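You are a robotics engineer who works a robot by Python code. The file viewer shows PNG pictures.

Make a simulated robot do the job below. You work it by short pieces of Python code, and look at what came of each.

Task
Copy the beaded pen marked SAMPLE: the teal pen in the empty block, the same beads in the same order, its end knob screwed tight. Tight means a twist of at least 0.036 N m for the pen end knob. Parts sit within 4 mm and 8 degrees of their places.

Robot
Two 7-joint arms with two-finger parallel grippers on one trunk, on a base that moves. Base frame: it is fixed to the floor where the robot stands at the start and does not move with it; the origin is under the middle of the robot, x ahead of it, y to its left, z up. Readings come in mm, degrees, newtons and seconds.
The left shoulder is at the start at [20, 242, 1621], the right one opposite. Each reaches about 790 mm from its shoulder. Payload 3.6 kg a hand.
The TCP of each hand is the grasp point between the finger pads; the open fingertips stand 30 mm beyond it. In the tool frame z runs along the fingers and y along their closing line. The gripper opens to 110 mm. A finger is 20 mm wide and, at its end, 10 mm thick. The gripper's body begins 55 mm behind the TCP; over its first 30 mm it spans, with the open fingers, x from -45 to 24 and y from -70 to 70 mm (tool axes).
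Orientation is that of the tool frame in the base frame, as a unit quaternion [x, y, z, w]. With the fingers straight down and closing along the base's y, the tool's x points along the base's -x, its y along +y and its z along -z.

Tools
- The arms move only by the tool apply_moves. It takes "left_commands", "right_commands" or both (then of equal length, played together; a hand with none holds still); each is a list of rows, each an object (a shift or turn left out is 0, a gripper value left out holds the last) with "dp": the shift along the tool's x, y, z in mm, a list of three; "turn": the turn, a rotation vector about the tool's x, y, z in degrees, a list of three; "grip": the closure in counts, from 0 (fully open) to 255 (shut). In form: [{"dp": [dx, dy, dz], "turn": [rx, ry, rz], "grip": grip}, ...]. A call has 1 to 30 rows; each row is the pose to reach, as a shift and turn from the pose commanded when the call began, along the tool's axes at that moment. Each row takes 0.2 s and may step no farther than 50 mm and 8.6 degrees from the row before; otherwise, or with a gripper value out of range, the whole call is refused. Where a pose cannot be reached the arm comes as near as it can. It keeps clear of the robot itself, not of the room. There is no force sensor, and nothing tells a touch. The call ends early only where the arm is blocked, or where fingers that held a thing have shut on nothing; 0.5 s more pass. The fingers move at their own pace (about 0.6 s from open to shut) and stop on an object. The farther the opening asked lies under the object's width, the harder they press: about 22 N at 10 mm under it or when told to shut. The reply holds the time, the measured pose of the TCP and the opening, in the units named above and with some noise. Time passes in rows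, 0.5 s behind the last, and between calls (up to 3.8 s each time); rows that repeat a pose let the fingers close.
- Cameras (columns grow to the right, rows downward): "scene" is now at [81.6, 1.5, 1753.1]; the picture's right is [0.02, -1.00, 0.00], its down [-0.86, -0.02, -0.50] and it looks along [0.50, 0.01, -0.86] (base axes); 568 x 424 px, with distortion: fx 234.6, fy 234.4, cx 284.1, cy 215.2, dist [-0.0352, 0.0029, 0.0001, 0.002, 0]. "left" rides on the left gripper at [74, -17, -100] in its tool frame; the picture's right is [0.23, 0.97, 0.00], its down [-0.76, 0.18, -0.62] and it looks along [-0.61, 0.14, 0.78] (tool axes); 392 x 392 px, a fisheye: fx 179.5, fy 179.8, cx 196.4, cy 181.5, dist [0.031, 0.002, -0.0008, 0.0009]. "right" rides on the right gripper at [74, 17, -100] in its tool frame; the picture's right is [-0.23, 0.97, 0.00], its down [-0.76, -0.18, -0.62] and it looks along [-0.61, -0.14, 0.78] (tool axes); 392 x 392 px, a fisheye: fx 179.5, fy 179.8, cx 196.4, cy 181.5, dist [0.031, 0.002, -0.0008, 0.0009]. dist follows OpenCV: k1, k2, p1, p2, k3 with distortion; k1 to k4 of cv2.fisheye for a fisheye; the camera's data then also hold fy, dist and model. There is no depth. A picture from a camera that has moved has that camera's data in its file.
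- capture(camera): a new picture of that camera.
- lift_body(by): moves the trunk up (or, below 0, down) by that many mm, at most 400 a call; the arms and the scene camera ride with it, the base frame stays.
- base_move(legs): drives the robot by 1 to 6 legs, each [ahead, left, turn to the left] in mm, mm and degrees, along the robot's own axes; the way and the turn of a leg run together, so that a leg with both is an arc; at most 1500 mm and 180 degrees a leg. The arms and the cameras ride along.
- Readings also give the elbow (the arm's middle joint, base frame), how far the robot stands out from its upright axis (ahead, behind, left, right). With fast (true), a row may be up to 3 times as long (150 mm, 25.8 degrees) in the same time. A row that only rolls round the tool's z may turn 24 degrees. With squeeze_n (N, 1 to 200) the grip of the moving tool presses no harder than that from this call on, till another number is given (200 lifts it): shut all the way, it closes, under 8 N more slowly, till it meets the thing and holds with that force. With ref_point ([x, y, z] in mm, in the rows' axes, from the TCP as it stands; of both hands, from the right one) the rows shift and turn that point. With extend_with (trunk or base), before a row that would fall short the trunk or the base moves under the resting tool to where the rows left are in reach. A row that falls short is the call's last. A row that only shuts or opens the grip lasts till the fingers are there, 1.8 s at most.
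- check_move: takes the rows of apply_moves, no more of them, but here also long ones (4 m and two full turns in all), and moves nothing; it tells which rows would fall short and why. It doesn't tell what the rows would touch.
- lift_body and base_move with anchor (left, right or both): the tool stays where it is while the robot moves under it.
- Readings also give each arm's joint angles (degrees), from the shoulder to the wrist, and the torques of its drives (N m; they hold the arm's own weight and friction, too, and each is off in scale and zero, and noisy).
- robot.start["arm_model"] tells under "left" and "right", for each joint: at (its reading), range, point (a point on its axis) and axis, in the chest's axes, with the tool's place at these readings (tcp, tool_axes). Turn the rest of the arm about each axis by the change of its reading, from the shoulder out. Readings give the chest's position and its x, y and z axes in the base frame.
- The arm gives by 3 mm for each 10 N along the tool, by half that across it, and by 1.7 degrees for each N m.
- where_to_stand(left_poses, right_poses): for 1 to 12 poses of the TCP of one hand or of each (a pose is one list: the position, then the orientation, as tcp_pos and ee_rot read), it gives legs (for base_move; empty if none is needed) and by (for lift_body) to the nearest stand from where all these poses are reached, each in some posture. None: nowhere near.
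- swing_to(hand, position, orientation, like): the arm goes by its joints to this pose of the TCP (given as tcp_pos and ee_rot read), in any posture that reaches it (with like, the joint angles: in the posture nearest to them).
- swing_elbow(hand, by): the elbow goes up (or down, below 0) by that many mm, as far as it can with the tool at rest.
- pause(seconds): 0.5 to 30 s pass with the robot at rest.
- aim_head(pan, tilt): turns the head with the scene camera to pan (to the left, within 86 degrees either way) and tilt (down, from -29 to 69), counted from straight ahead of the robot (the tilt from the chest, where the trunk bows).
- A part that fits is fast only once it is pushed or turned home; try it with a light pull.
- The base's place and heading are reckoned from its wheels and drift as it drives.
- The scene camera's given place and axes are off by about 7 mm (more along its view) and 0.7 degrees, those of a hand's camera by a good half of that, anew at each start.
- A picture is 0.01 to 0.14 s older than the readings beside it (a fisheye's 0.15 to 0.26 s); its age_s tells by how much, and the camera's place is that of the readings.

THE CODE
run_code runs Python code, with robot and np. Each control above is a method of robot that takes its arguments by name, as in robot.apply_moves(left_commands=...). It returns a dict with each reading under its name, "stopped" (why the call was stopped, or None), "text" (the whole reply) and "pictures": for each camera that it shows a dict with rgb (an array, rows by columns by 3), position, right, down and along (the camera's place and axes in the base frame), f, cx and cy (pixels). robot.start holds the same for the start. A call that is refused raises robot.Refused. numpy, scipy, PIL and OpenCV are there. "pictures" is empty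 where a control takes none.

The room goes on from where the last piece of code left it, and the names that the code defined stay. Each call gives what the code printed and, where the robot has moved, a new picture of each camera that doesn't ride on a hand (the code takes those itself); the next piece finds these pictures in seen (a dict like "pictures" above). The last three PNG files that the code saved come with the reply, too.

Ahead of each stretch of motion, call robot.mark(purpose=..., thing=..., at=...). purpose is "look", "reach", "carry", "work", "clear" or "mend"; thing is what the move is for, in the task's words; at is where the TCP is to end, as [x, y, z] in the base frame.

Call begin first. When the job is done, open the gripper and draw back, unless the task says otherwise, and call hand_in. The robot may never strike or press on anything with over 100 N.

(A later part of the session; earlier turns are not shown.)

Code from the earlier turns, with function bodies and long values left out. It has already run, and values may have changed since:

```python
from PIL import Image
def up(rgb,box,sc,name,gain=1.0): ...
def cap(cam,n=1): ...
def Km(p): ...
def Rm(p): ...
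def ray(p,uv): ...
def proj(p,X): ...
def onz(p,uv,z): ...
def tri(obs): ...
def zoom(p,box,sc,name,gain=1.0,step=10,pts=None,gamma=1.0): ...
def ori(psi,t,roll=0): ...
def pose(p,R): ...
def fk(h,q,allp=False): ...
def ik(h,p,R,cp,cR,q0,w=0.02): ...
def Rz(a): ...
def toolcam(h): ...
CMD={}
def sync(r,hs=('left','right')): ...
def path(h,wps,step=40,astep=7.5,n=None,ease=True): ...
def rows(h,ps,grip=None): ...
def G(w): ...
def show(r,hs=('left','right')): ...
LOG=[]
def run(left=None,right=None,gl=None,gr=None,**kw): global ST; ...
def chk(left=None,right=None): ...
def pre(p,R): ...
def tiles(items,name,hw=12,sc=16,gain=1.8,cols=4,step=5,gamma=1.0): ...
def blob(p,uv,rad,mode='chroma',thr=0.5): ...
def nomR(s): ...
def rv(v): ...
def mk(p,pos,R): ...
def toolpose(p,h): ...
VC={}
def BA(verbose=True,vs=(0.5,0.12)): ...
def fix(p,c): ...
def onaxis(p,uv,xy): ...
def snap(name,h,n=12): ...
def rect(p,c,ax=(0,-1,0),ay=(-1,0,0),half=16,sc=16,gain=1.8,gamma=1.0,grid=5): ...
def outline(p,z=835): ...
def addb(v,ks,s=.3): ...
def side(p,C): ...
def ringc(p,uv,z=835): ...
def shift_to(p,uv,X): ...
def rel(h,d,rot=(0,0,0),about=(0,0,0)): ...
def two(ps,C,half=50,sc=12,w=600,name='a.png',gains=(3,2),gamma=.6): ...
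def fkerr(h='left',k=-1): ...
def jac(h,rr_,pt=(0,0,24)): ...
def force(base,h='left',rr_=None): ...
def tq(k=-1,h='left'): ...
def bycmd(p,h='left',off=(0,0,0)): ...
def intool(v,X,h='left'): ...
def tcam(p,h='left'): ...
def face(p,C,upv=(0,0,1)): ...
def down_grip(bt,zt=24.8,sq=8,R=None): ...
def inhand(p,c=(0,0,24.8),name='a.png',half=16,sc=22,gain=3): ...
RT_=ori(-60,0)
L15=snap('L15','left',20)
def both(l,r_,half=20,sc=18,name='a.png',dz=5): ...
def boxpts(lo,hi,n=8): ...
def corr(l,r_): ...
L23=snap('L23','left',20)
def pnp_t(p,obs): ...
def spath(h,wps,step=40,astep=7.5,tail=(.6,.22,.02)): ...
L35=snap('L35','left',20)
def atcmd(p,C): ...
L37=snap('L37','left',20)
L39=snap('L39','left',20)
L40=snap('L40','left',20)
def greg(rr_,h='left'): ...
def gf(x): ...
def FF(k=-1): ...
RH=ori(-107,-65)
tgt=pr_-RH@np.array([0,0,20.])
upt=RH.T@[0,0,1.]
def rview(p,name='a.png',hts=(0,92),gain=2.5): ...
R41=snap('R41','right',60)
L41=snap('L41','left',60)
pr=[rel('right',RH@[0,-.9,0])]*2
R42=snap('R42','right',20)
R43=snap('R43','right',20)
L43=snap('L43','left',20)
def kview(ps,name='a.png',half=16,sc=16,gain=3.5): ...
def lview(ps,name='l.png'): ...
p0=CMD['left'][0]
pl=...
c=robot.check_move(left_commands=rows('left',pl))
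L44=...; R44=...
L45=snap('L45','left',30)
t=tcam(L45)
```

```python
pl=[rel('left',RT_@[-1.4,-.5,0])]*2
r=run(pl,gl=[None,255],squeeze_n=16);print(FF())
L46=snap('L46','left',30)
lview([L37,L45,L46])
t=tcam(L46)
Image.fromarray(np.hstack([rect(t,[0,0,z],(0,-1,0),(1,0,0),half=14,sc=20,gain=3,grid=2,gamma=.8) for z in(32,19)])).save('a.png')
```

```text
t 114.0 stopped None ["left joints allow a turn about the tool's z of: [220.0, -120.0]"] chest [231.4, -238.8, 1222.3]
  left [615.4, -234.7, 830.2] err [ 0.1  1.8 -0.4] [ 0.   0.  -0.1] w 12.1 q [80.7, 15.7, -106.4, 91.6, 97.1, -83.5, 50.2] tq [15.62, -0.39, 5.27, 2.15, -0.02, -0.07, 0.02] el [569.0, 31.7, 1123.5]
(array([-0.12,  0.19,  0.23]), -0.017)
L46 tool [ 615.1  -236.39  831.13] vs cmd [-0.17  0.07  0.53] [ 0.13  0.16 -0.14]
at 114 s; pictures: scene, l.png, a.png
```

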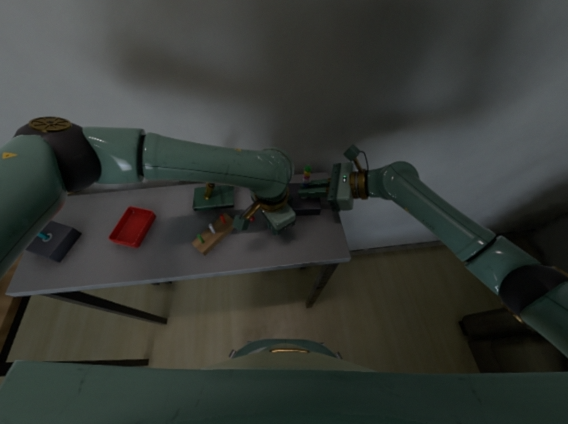

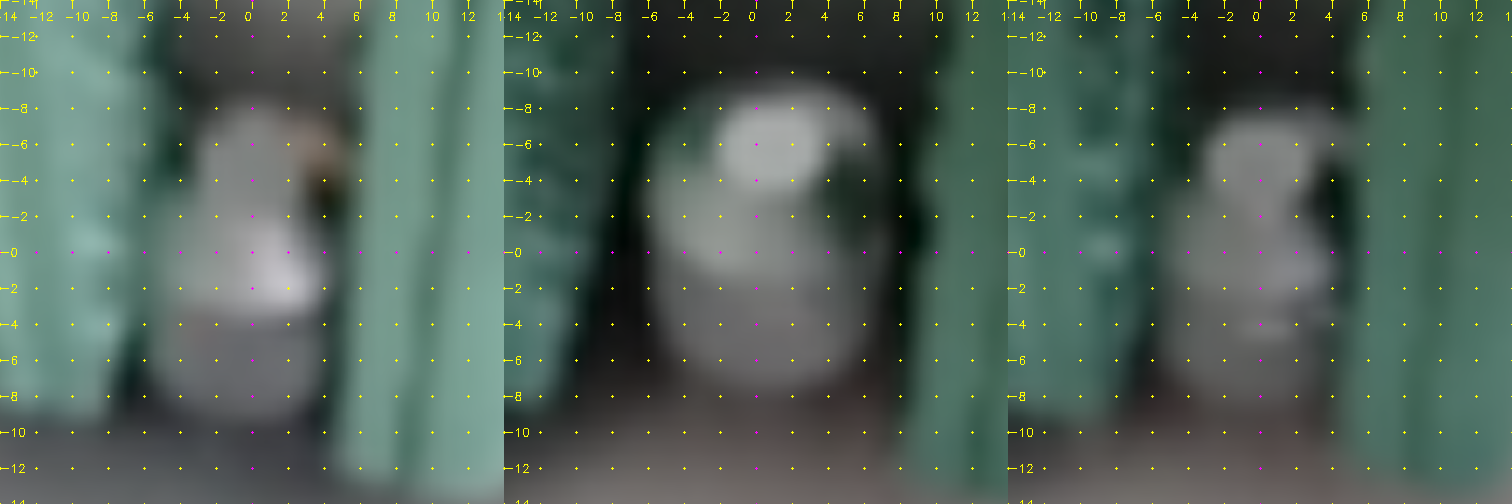

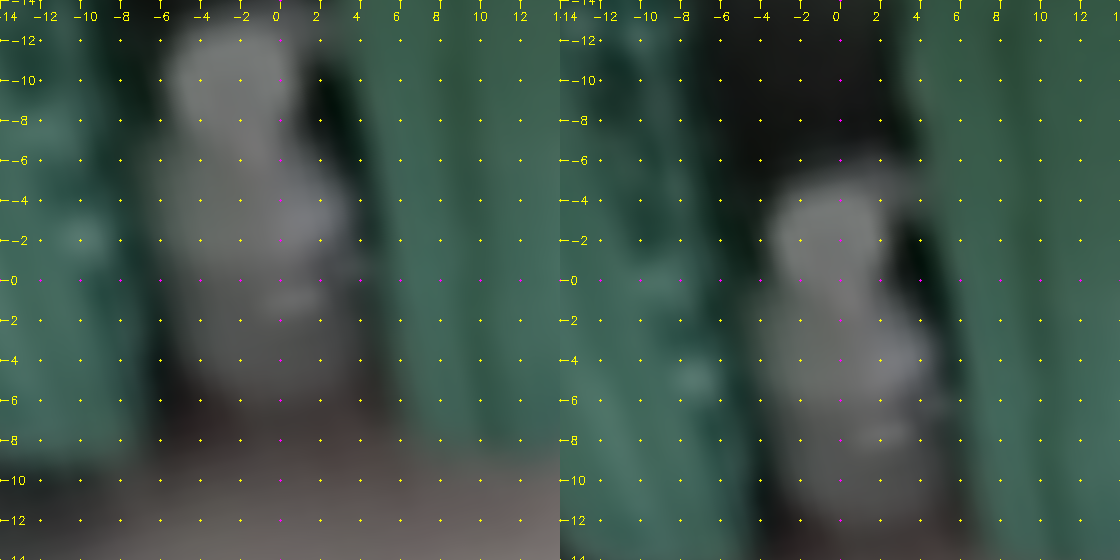

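```python
hv=np.array([690.9,-318.8,984.3])
pl=spath('left',[(CMD['left'][0]+[0,0,40],RT_),([628,-248,950],RT_),([668,-293,995],RT_),(hv+[0,0,9],RT_),(hv,RT_)],step=35,tail=(.6,.25,.06,.003))
robot.mark(purpose='carry',thing='pen end knob',at=[691,-319,981])
r=run(pl);print(FF())
L47=snap('L47','left',30);R47=snap('R47','right',30)
kview([R44,R47],half=22,sc=16,gain=2.5);lview([L35,L47])
```

```text
t 116.3 stopped None ["left joints allow a turn about the tool's z of: [230.0, -160.0]"] chest [231.5, -238.9, 1222.3]
  left [691.9, -317.9, 985.2] err [1.  0.9 0.9] [ 0.   0.  -0.1] w 12.1 q [96.2, 0.7, -98.0, 69.0, 122.8, -99.2, 43.6] tq [17.9, 0.29, 5.15, 0.7, -0.11, 0.01, 0.06] el [583.9, -53.6, 1209.0]
(array([ 0.22, -0.3 , -0.54]), 0.023)
L47 tool [ 692.64 -319.26  984.99] vs cmd [ 1.74 -0.46  0.69] [ 0.14  0.09 -0.13]
R47 tool [ 685.31 -336.82  866.77] vs cmd [-1.46 -2.71  0.54] [ 0.18 -0.11 -0.19]
at 116 s; pictures: scene, a.png, l.png
```

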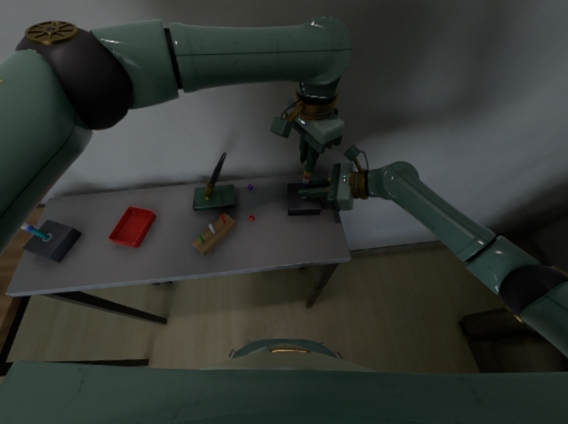

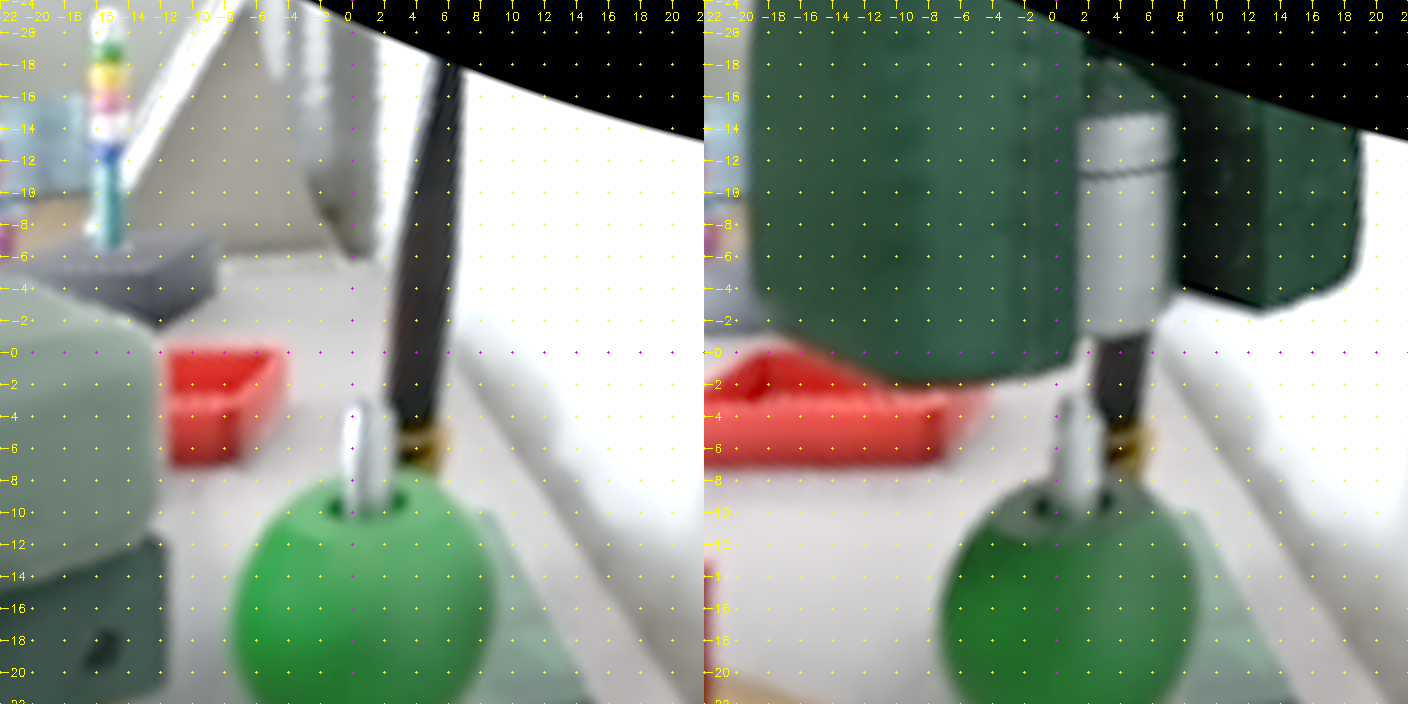

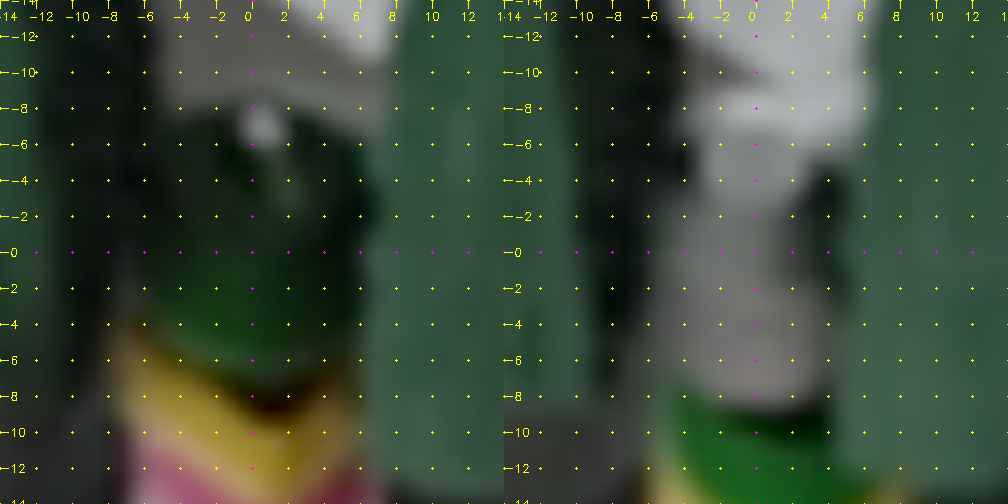

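```python
def lside(ps,name='l.png',gain=3):
    out=[]
    for p in ps:
        t=tcam(p);c=np.array([0,0,55.]);d=c-t['position'];d[2]=0;d/=np.linalg.norm(d)
        out.append(rect(t,c,np.cross(d,[0,0,-1]),np.array([0,0,3.]),half=18,sc=22,gain=gain,gamma=.7,grid=2)[:,130:-130])
    Image.fromarray(np.hstack(out)).save(name)
lside([L35,L39,L47])
for k in range(-8,0): print(LOG[k][0]['right_joint torques'],LOG[k][0]['right_grip_width'])
```

```text
[10.69, 4.18, 5.69, 5.3, 0.51, 0.48, 0.15] 44.0
[10.84, 2.6, 5.13, 6.19, 0.37, 0.63, 0.18] 24.3
[9.99, 2.23, 5.37, 4.94, 0.23, 0.54, 0.13] 11.4
[10.1, 2.28, 4.47, 4.89, 0.2, 0.38, 0.09] 11.4
[10.15, 2.15, 4.42, 5.28, 0.12, 0.33, 0.14] 11.3
[9.81, 2.2, 4.34, 5.08, 0.18, 0.27, 0.15] 11.3
[10.17, 2.5, 4.39, 5.38, 0.14, 0.28, 0.16] 11.3
[9.99, 2.1, 4.7, 5.3, 0.23, 0.25, 0.1] 11.3
at 116 s; pictures: l.png
```

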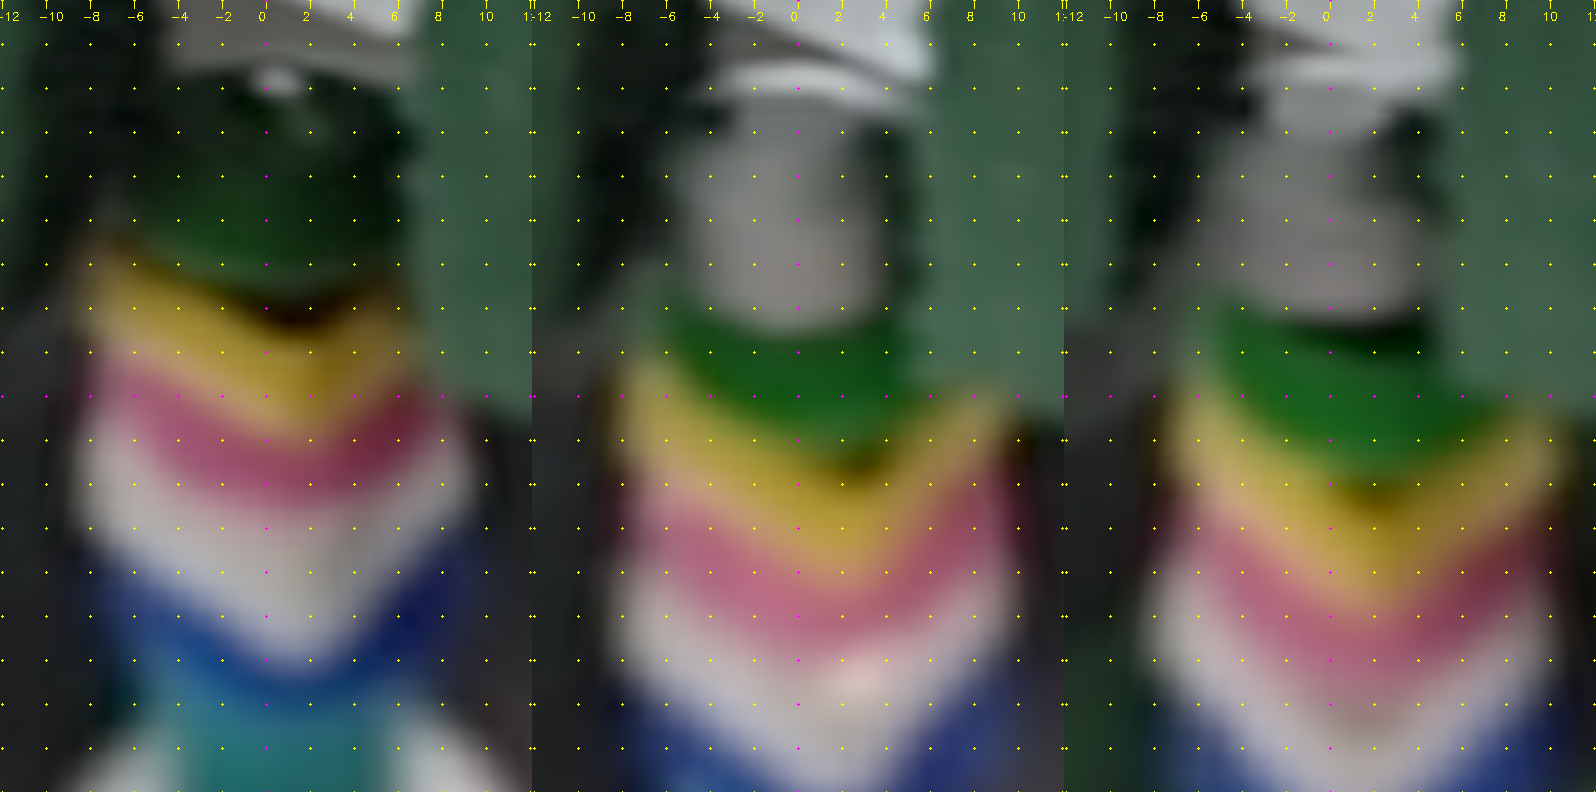

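```python
def corr(l,r_): return -np.linalg.solve([[-.73,-.68],[.997,-.07]],[l,r_])
d=corr(-2.1,-.15);print(d)
r=run([rel('left',[*d,-z]) for z in(1.6,2.9,3)]);print(FF())
L48=snap('L48','left',30);R48=snap('R48','right',30)
kview([R47,R48],half=16,sc=22,gain=2.5);lside([L35,L47,L48])
```

```text
[-0.06 -3.02]
t 117.0 stopped None ["left joints allow a turn about the tool's z of: [230.0, -160.0]"] chest [231.5, -238.9, 1222.3]
  left [691.3, -320.7, 982.2] err [0.5 1.1 0.9] [ 0.   0.  -0.1] w 12.1 q [95.9, 0.2, -98.0, 68.3, 122.5, -98.9, 43.4] tq [17.82, 0.51, 5.12, 0.76, -0.12, 0.03, 0.07] el [581.7, -56.2, 1207.7]
(array([ 0.29, -0.37, -0.65]), 0.033)
L48 tool [ 692.17 -321.54  981.49] vs cmd [1.33 0.28 0.19] [ 0.15  0.19 -0.12]
R48 tool [ 685.3  -336.83  866.77] vs cmd [-1.48 -2.71  0.53] [ 0.18 -0.1  -0.19]
at 117 s; pictures: scene, a.png, l.png
```

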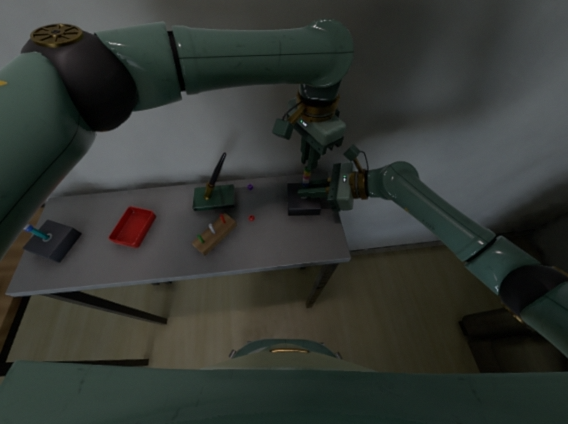

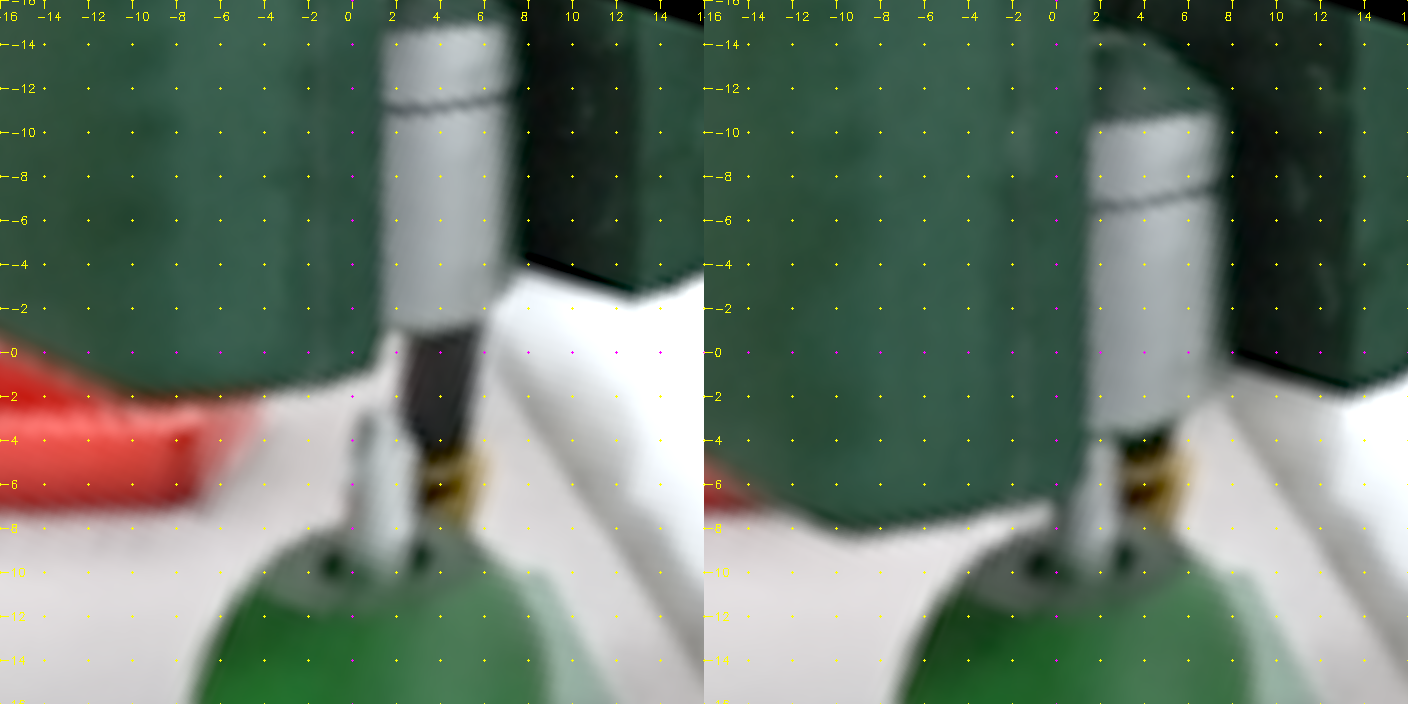

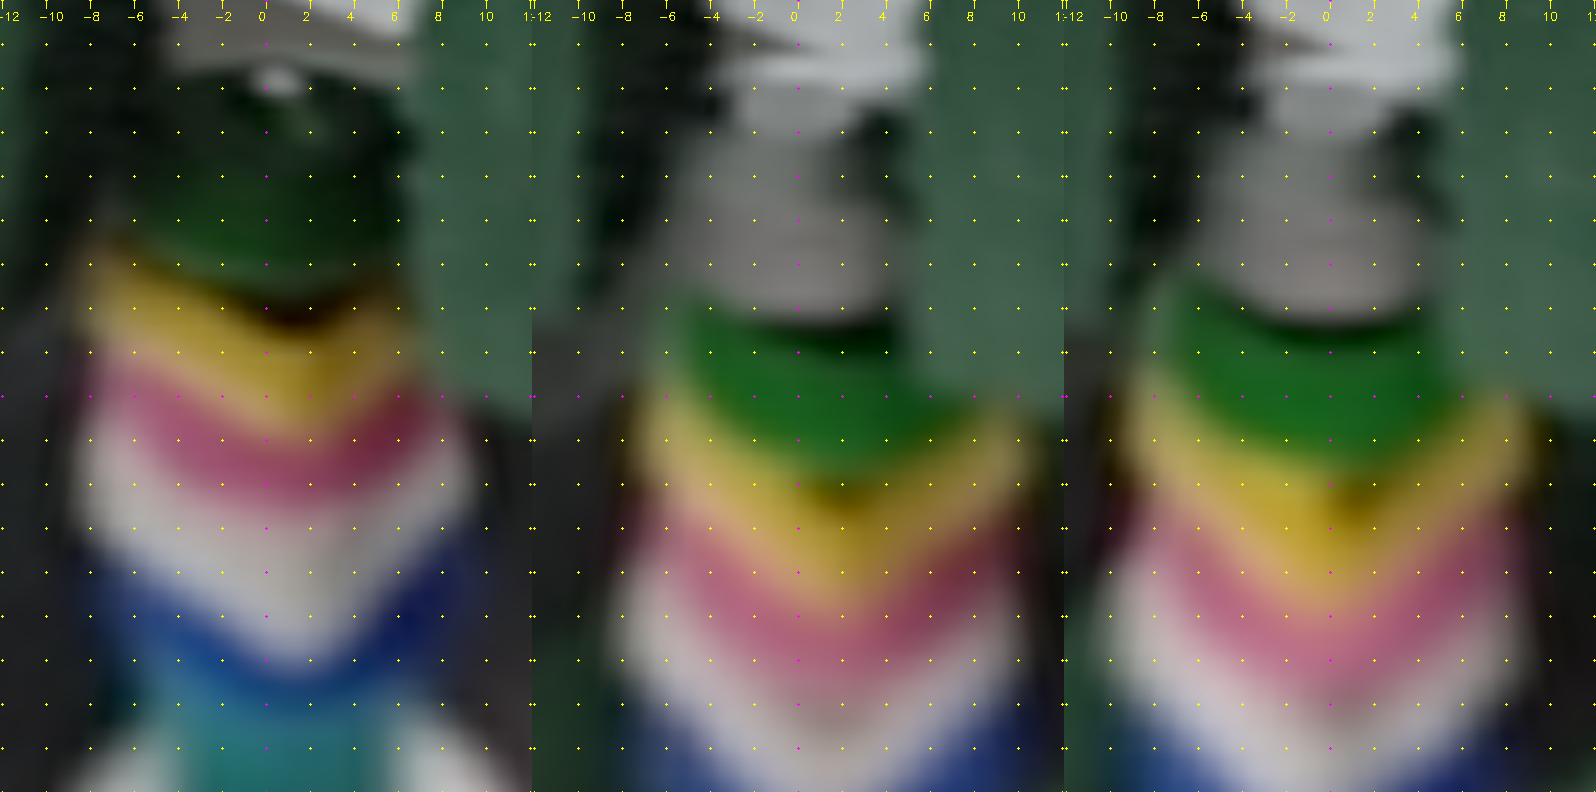

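```python
robot.mark(purpose='work',thing='pen end knob',at=[691,-322,975])
r=run([rel('left',[0,0,-z]) for z in(1.2,2.2,2.3)]);print(FF())
L49=snap('L49','left',30);R49=snap('R49','right',30)
kview([R48,R49],half=16,sc=22,gain=2.5);lside([L48,L49])
```

```text
t 117.7 stopped None ["left joints allow a turn about the tool's z of: [230.0, -160.0]"] chest [231.4, -238.9, 1222.3]
  left [691.6, -321.3, 978.4] err [ 0.8  0.5 -0.6] [ 0.   0.  -0.1] w 12.1 q [95.6, 0.1, -98.1, 68.3, 122.2, -98.7, 43.4] tq [17.79, -0.2, 5.23, 0.41, -0.06, -0.02, 0.0] el [581.4, -54.2, 1207.2]
(array([ 0.09, -0.21, -0.21]), -0.037)
L49 tool [ 691.23 -321.4   979.06] vs cmd [0.39 0.42 0.06] [ 0.04  0.11 -0.21]
R49 tool [ 685.32 -336.85  866.85] vs cmd [-1.45 -2.74  0.62] [ 0.17 -0.11 -0.2 ]
at 118 s; pictures: scene, a.png, l.png
```

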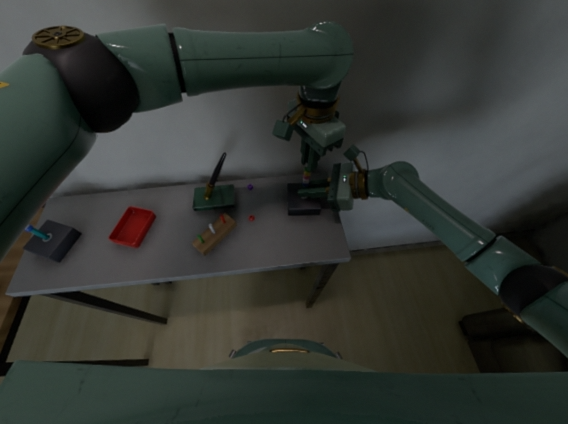

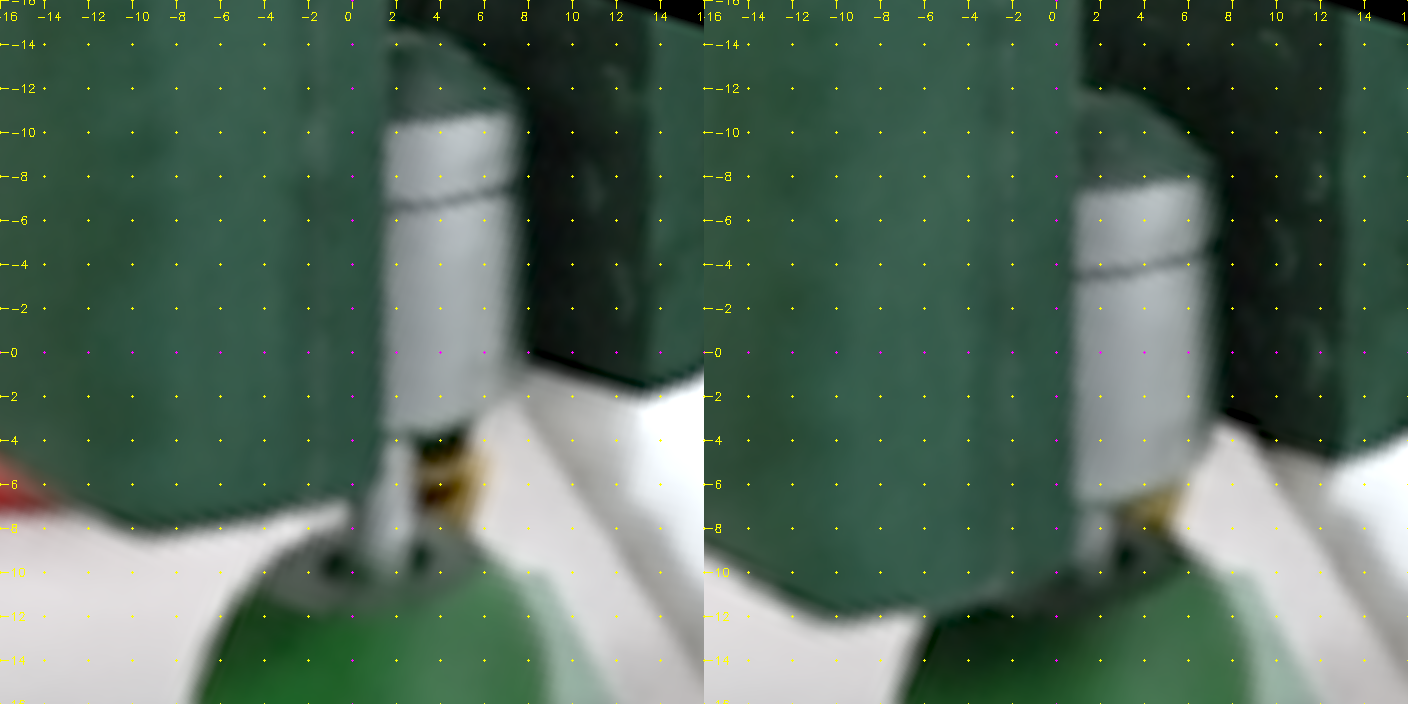

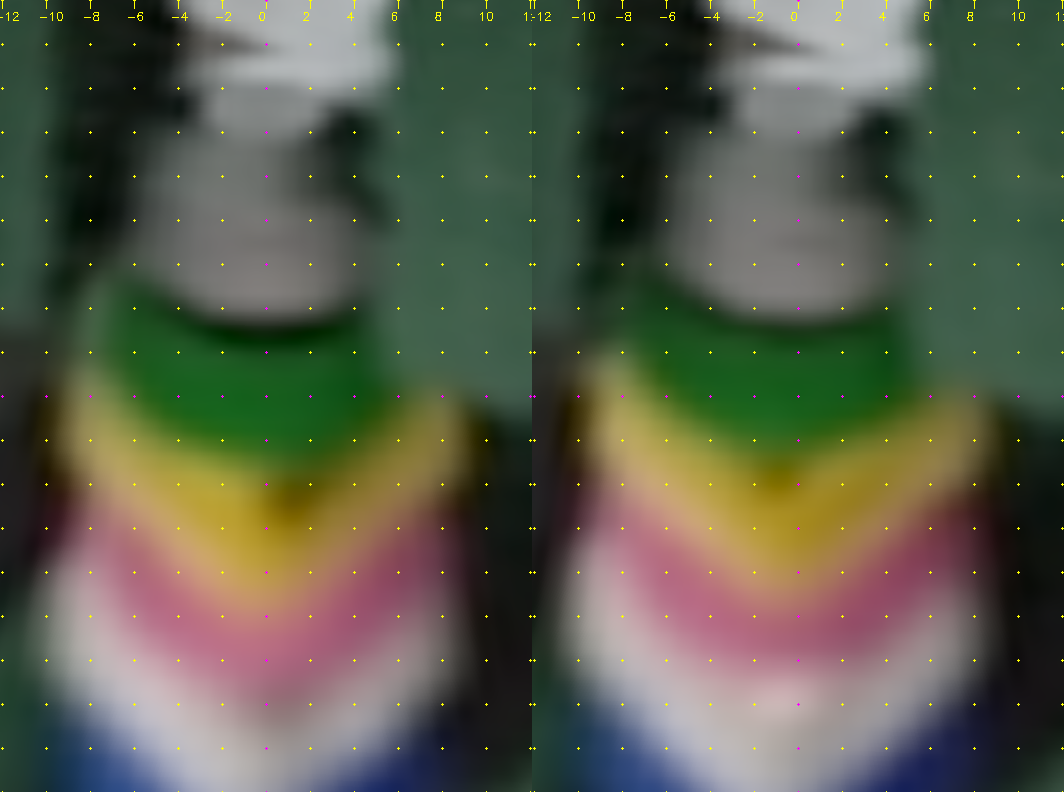

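```python
r=run([rel('left',[.3,0,-z],(0,0,-a)) for z,a in((.6,0),(1.1,3),(1.2,10),(1.2,22),(1.2,32),(1.2,35))]);print(FF())
L50=snap('L50','left',20);R50=snap('R50','right',20)
kview([R49,R50],half=16,sc=22,gain=2.5);lview([L49,L50])
```

```text
t 119.6 stopped None ["left joints allow a turn about the tool's z of: [190.0, -190.0]"] chest [231.4, -238.8, 1222.4]
  left [691.7, -320.0, 977.8] err [0.6 1.8 0. ] [-0.2  0.1  0.2] w 12.1 q [91.9, 0.8, -92.4, 68.7, 118.7, -103.5, 10.8] tq [17.4, -0.1, 5.18, 0.83, -0.21, -0.18, 0.0] el [578.4, -52.1, 1192.0]
(array([ 0.51,  0.47, -0.48]), -0.037)
L50 tool [ 691.55 -321.98  978.38] vs cmd [ 0.42 -0.16  0.58] [-0.3   0.03  0.16]
R50 tool [ 685.32 -336.61  866.81] vs cmd [-1.46 -2.49  0.57] [ 0.03 -0.1  -0.2 ]
at 120 s; pictures: scene, a.png, l.png
```

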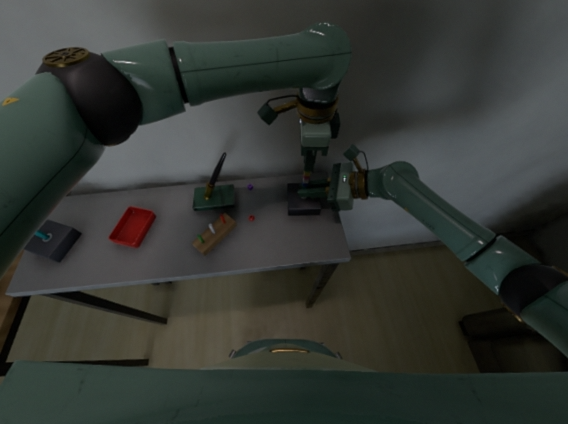

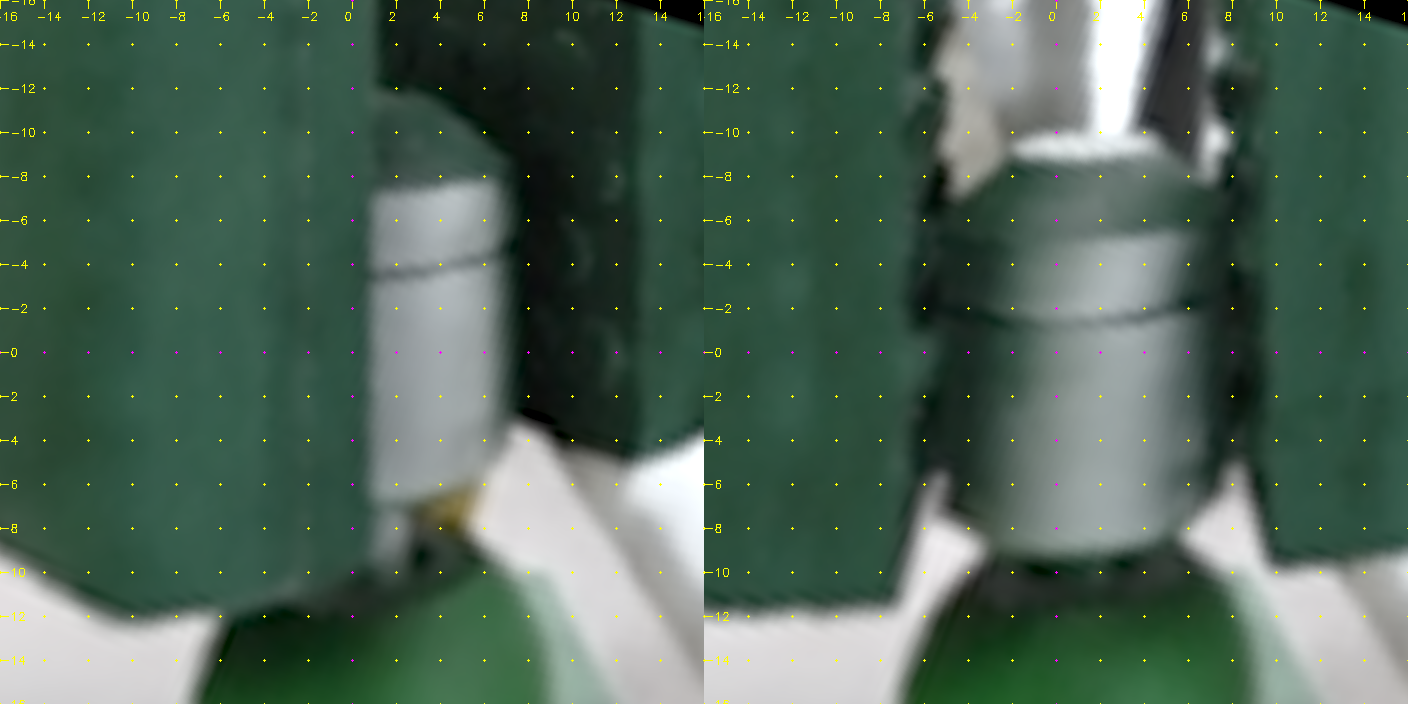

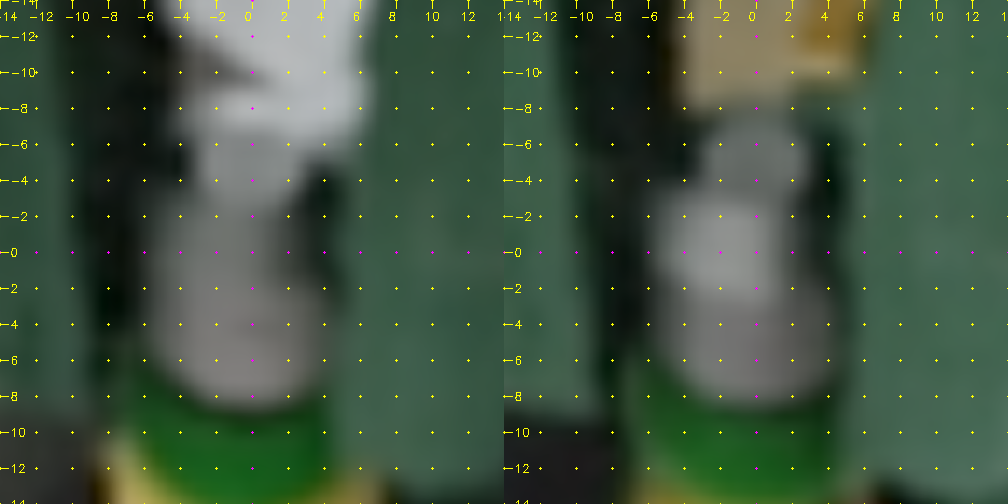

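```python
ps=(L15,L23,L40,VC['R3'],VC['R1'])
print([p['position'] for p in ps])
Image.fromarray(np.hstack([rect(p,[830,-900,0],half=100,sc=3,gain=3,grid=20)[:,:300] for p in ps])).save('a.png')
```

```text
[array([ 646.04, -270.17, 1084.45]), array([ 671.17, -251.9 , 1019.96]), array([ 729.87, -259.88, 1076.66]), array([ 622.7 , -547.84, 1047.84]), array([ 293.75, -171.63, 1070.64])]
at 120 s; pictures: a.png
```

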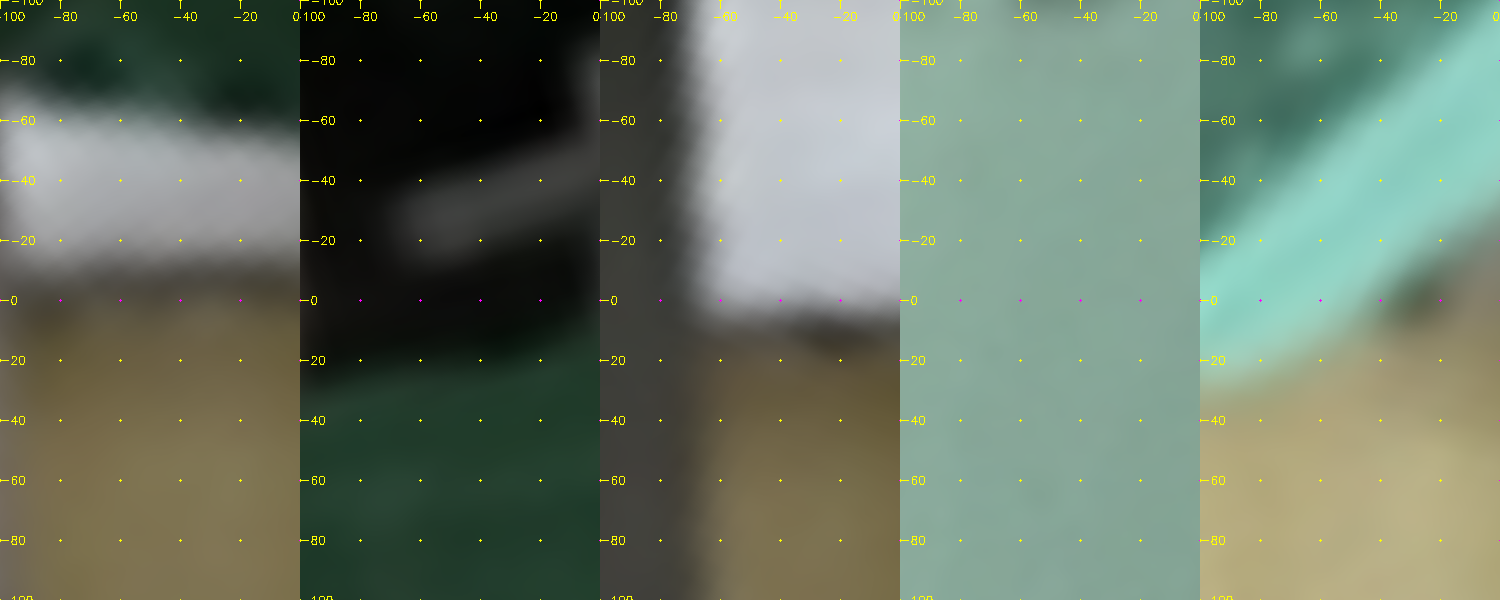

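```python
def twist(total,dz=0,dxy=(0,0),st=22):
    n=max(1,int(np.ceil(abs(total)/st-1.1)));w=np.r_[.35,np.ones(n),.6,.15];u=np.cumsum(w)/w.sum()
    return [rel('left',[dxy[0]*x,dxy[1]*x,dz*x],(0,0,total*x)) for x in u]
r=run(twist(-63,-.5,st=18),fast=True);print(FF())
R51=snap('R51','right',20);L51=snap('L51','left',20)
r=run([rel('left',[0,0,0])],gl=G(22));print(FF())
R52=snap('R52','right',20);L52=snap('L52','left',20)
kview([R50,R51,R52],gain=2.5);lview([L50,L51,L52])
```

```text
t 121.1 stopped None ["left joints allow a turn about the tool's z of: [130.0, -250.0]"] chest [231.5, -238.9, 1222.3]
  left [691.4, -320.7, 976.0] err [ 0.3  1.1 -1.3] [0.2 0.2 0.1] w 12.1 q [85.9, 0.3, -83.4, 68.3, 114.4, -112.5, -48.9] tq [18.54, -0.72, 5.81, 1.82, -0.27, -0.13, 0.03] el [576.5, -52.9, 1161.4]
(array([0.96, 0.07, 1.72]), -0.007)
R51 tool [ 687.17 -335.45  866.45] vs cmd [ 0.4  -1.34  0.22] [ 0.17  0.05 -0.34]
L51 tool [ 691.49 -322.46  977.72] vs cmd [ 0.35 -0.64  0.42] [0.1  0.18 0.05]
t 121.6 stopped None ["left joints allow a turn about the tool's z of: [130.0, -250.0]"] chest [231.5, -238.9, 1222.4]
  left [692.4, -321.4, 977.2] err [ 1.3  0.4 -0.1] [0.2 0.3 0. ] w 22.0 q [86.0, 0.2, -83.4, 68.0, 114.5, -112.6, -49.0] tq [18.06, -0.26, 4.99, 2.39, -0.13, 0.0, 0.07] el [574.9, -56.5, 1162.8]
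(array([ 0.22, -0.14, -0.48]), 0.033)
R52 tool [ 686.14 -335.85  868.01] vs cmd [-0.63 -1.73  1.78] [ 0.22 -0.09 -0.26]
L52 tool [ 692.23 -319.03  976.72] vs cmd [ 1.09  2.79 -0.58] [0.08 0.16 0.08]
at 122 s; pictures: scene, a.png, l.png
```

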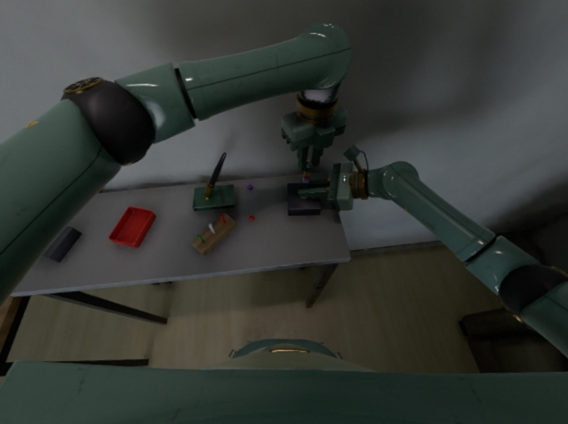

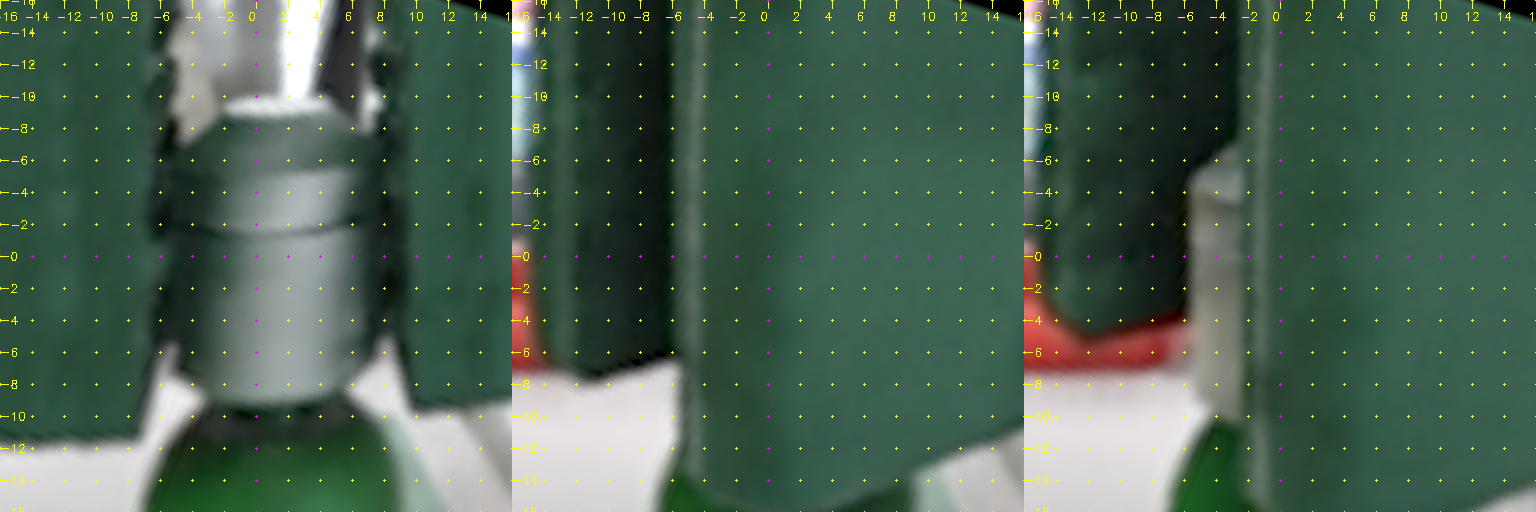

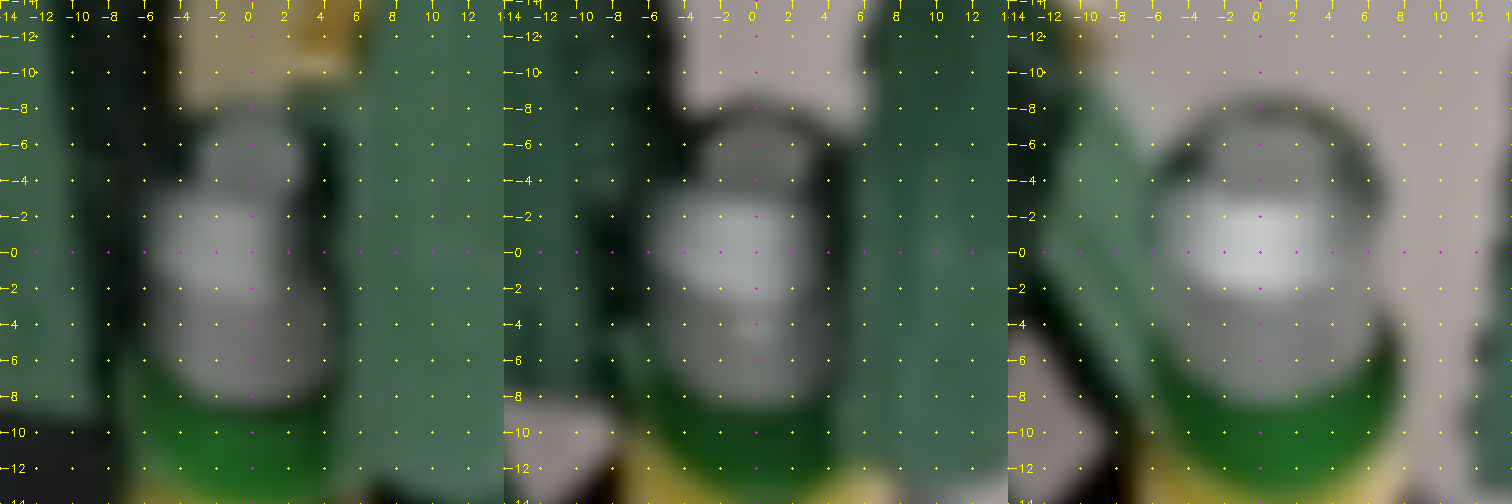

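```python
pl=twist(208,-.7);c=robot.check_move(left_commands=rows('left',pl));print(c['text'],len(pl))
if 'every row' in c['text']:
    r=run(pl,fast=True);print(FF())
    R53=snap('R53','right',20);L53=snap('L53','left',20)
    kview([R50,R52,R53],gain=2.5);lview([L51,L52,L53])
```

```text
left hand would fall short: row 10, 11, 12 (row 10: joint 6, 7 at its end (1 is at the shoulder); short by 1.0 mm and 28.0 degrees; another posture of the arm reaches the last pose; with extend_with the robot looks for a place from which the rows are in reach) 12
at 122 s; pictures: scene
```

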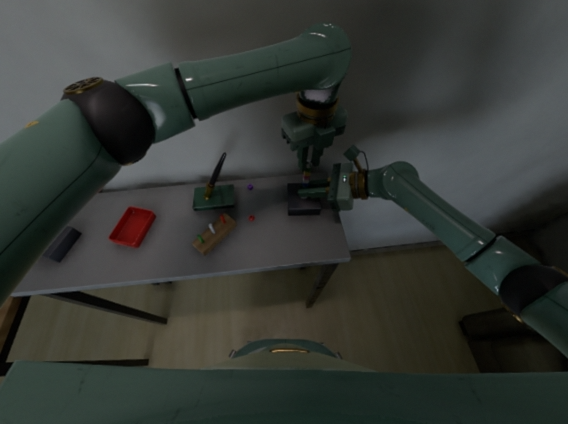

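```python
pl=twist(150,-.7,st=19);c=robot.check_move(left_commands=rows('left',pl));print(c['text'],len(pl))
if 'every row' in c['text']:
    r=run(pl,fast=True);print(FF())
    R53=snap('R53','right',20);L53=snap('L53','left',20)
    kview([R50,R52,R53],gain=2.5);lview([L51,L52,L53])
```

```text
every row is in reach 10
t 124.1 stopped None ["left joints allow a turn about the tool's z of: [280.0, -100.0]"] chest [231.5, -239.0, 1222.3]
  left [691.7, -319.6, 976.6] err [0.6 2.2 0. ] [ 0.1 -0.1 -0.1] w 22.0 q [99.9, -0.8, -105.5, 68.2, 126.1, -91.8, 92.0] tq [18.03, 1.15, 5.34, -0.22, 0.04, -0.14, -0.01] el [579.4, -60.4, 1228.8]
(array([-0.62,  0.67,  1.49]), -0.047)
R53 tool [ 686.09 -335.9   868.04] vs cmd [-0.69 -1.79  1.8 ] [ 0.25 -0.06 -0.25]
L53 tool [ 692.87 -321.19  975.85] vs cmd [ 1.74  0.63 -0.75] [ 0.08  0.04 -0.04]
at 124 s; pictures: scene, a.png, l.png
```

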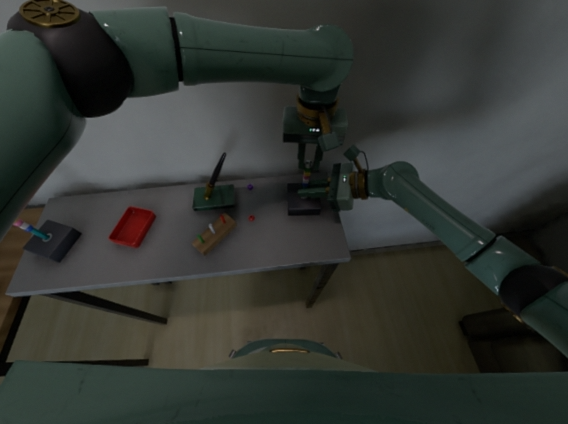

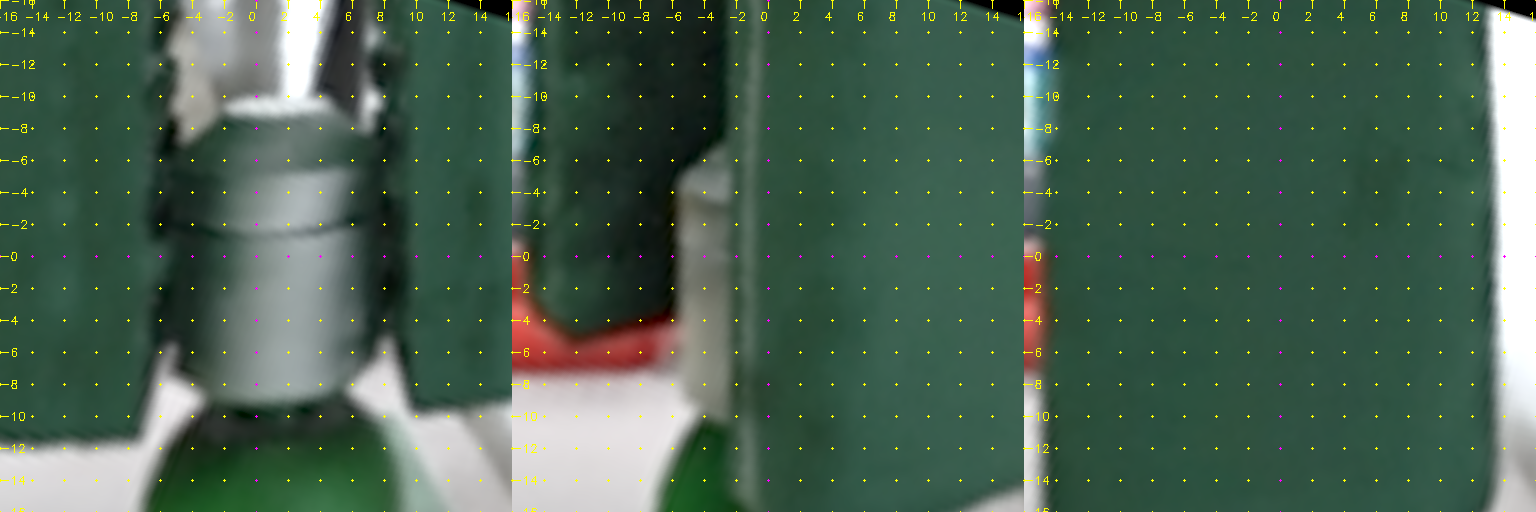

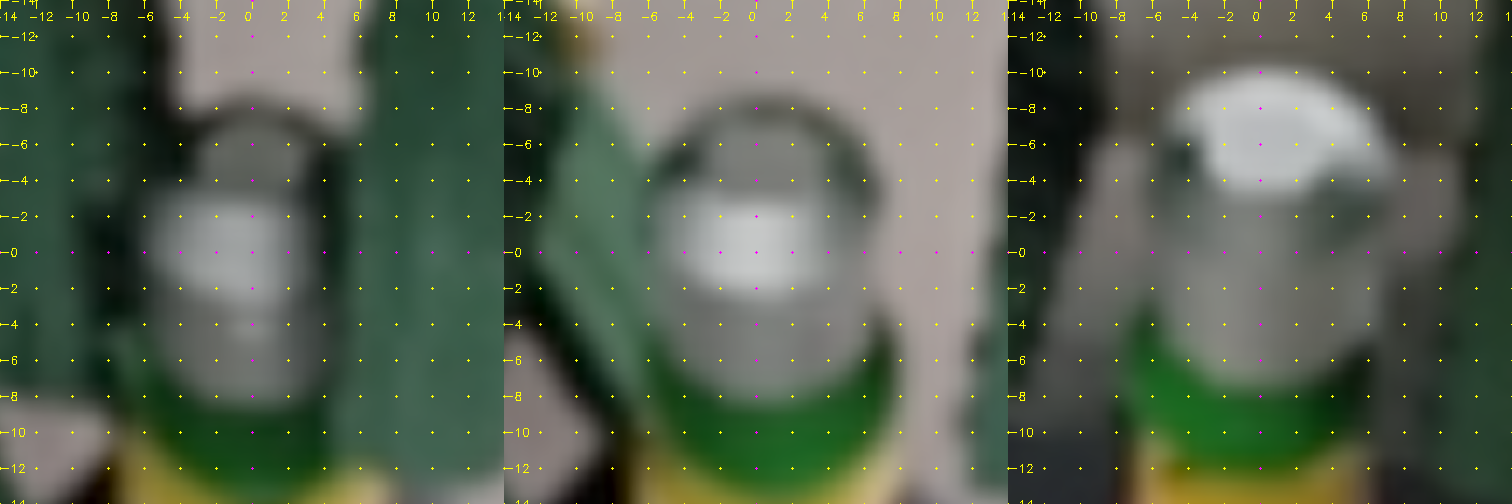

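```python
pl=[rel('left',CMD['left'][1]@[-.5,-.35,-.4])]*2
r=run(pl,gl=[None,255],squeeze_n=9);print(FF())
r=run(twist(-87,-.4,st=18),fast=True);print(FF())
R54=snap('R54','right',20);L54=snap('L54','left',20)
kview([R50,R52,R54],gain=2.5);lview([L50,L53,L54])
def pview(ps,name='r.png'):
    Image.fromarray(np.hstack([rect(tcam(p,'right'),np.array([0,-1,20.])+upt*55,(0,1,0),-upt,half=55,sc=7,gain=2.5,gamma=.7,grid=5)[:,245:-245] for p in ps])).save(name)
pview([R49,R50,R52,R54])
```

```text
t 125.0 stopped None ["left joints allow a turn about the tool's z of: [280.0, -100.0]"] chest [231.4, -238.9, 1222.3]
  left [692.8, -319.5, 976.5] err [ 1.2  2.7 -0.5] [ 0.1 -0.   0.1] w 12.9 q [99.9, -1.0, -105.4, 67.9, 126.3, -92.0, 92.0] tq [17.64, 0.2, 4.9, -0.27, 0.08, -0.06, 0.02] el [579.4, -60.4, 1228.8]
(array([-0.59,  0.2 , -0.21]), -0.017)
t 126.7 stopped None ["left joints allow a turn about the tool's z of: [190.0, -190.0]"] chest [231.4, -238.9, 1222.6]
  left [692.8, -319.9, 976.4] err [ 1.2  2.3 -0.2] [ 0.2 -0.1 -0.1] w 12.8 q [91.5, 0.4, -92.1, 68.0, 118.4, -104.1, 10.6] tq [17.36, 0.64, 5.09, 1.11, -0.34, -0.15, 0.04] el [580.4, -55.6, 1191.3]
(array([ 1.07,  0.24, -0.87]), 0.003)
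R54 tool [ 687.81 -336.52  868.02] vs cmd [ 1.04 -2.4   1.78] [ 0.13  0.   -0.29]
L54 tool [ 691.85 -321.44  976.85] vs cmd [0.26 0.8  0.25] [ 0.04 -0.04 -0.09]
at 127 s; pictures: scene, a.png, l.png, r.png
```

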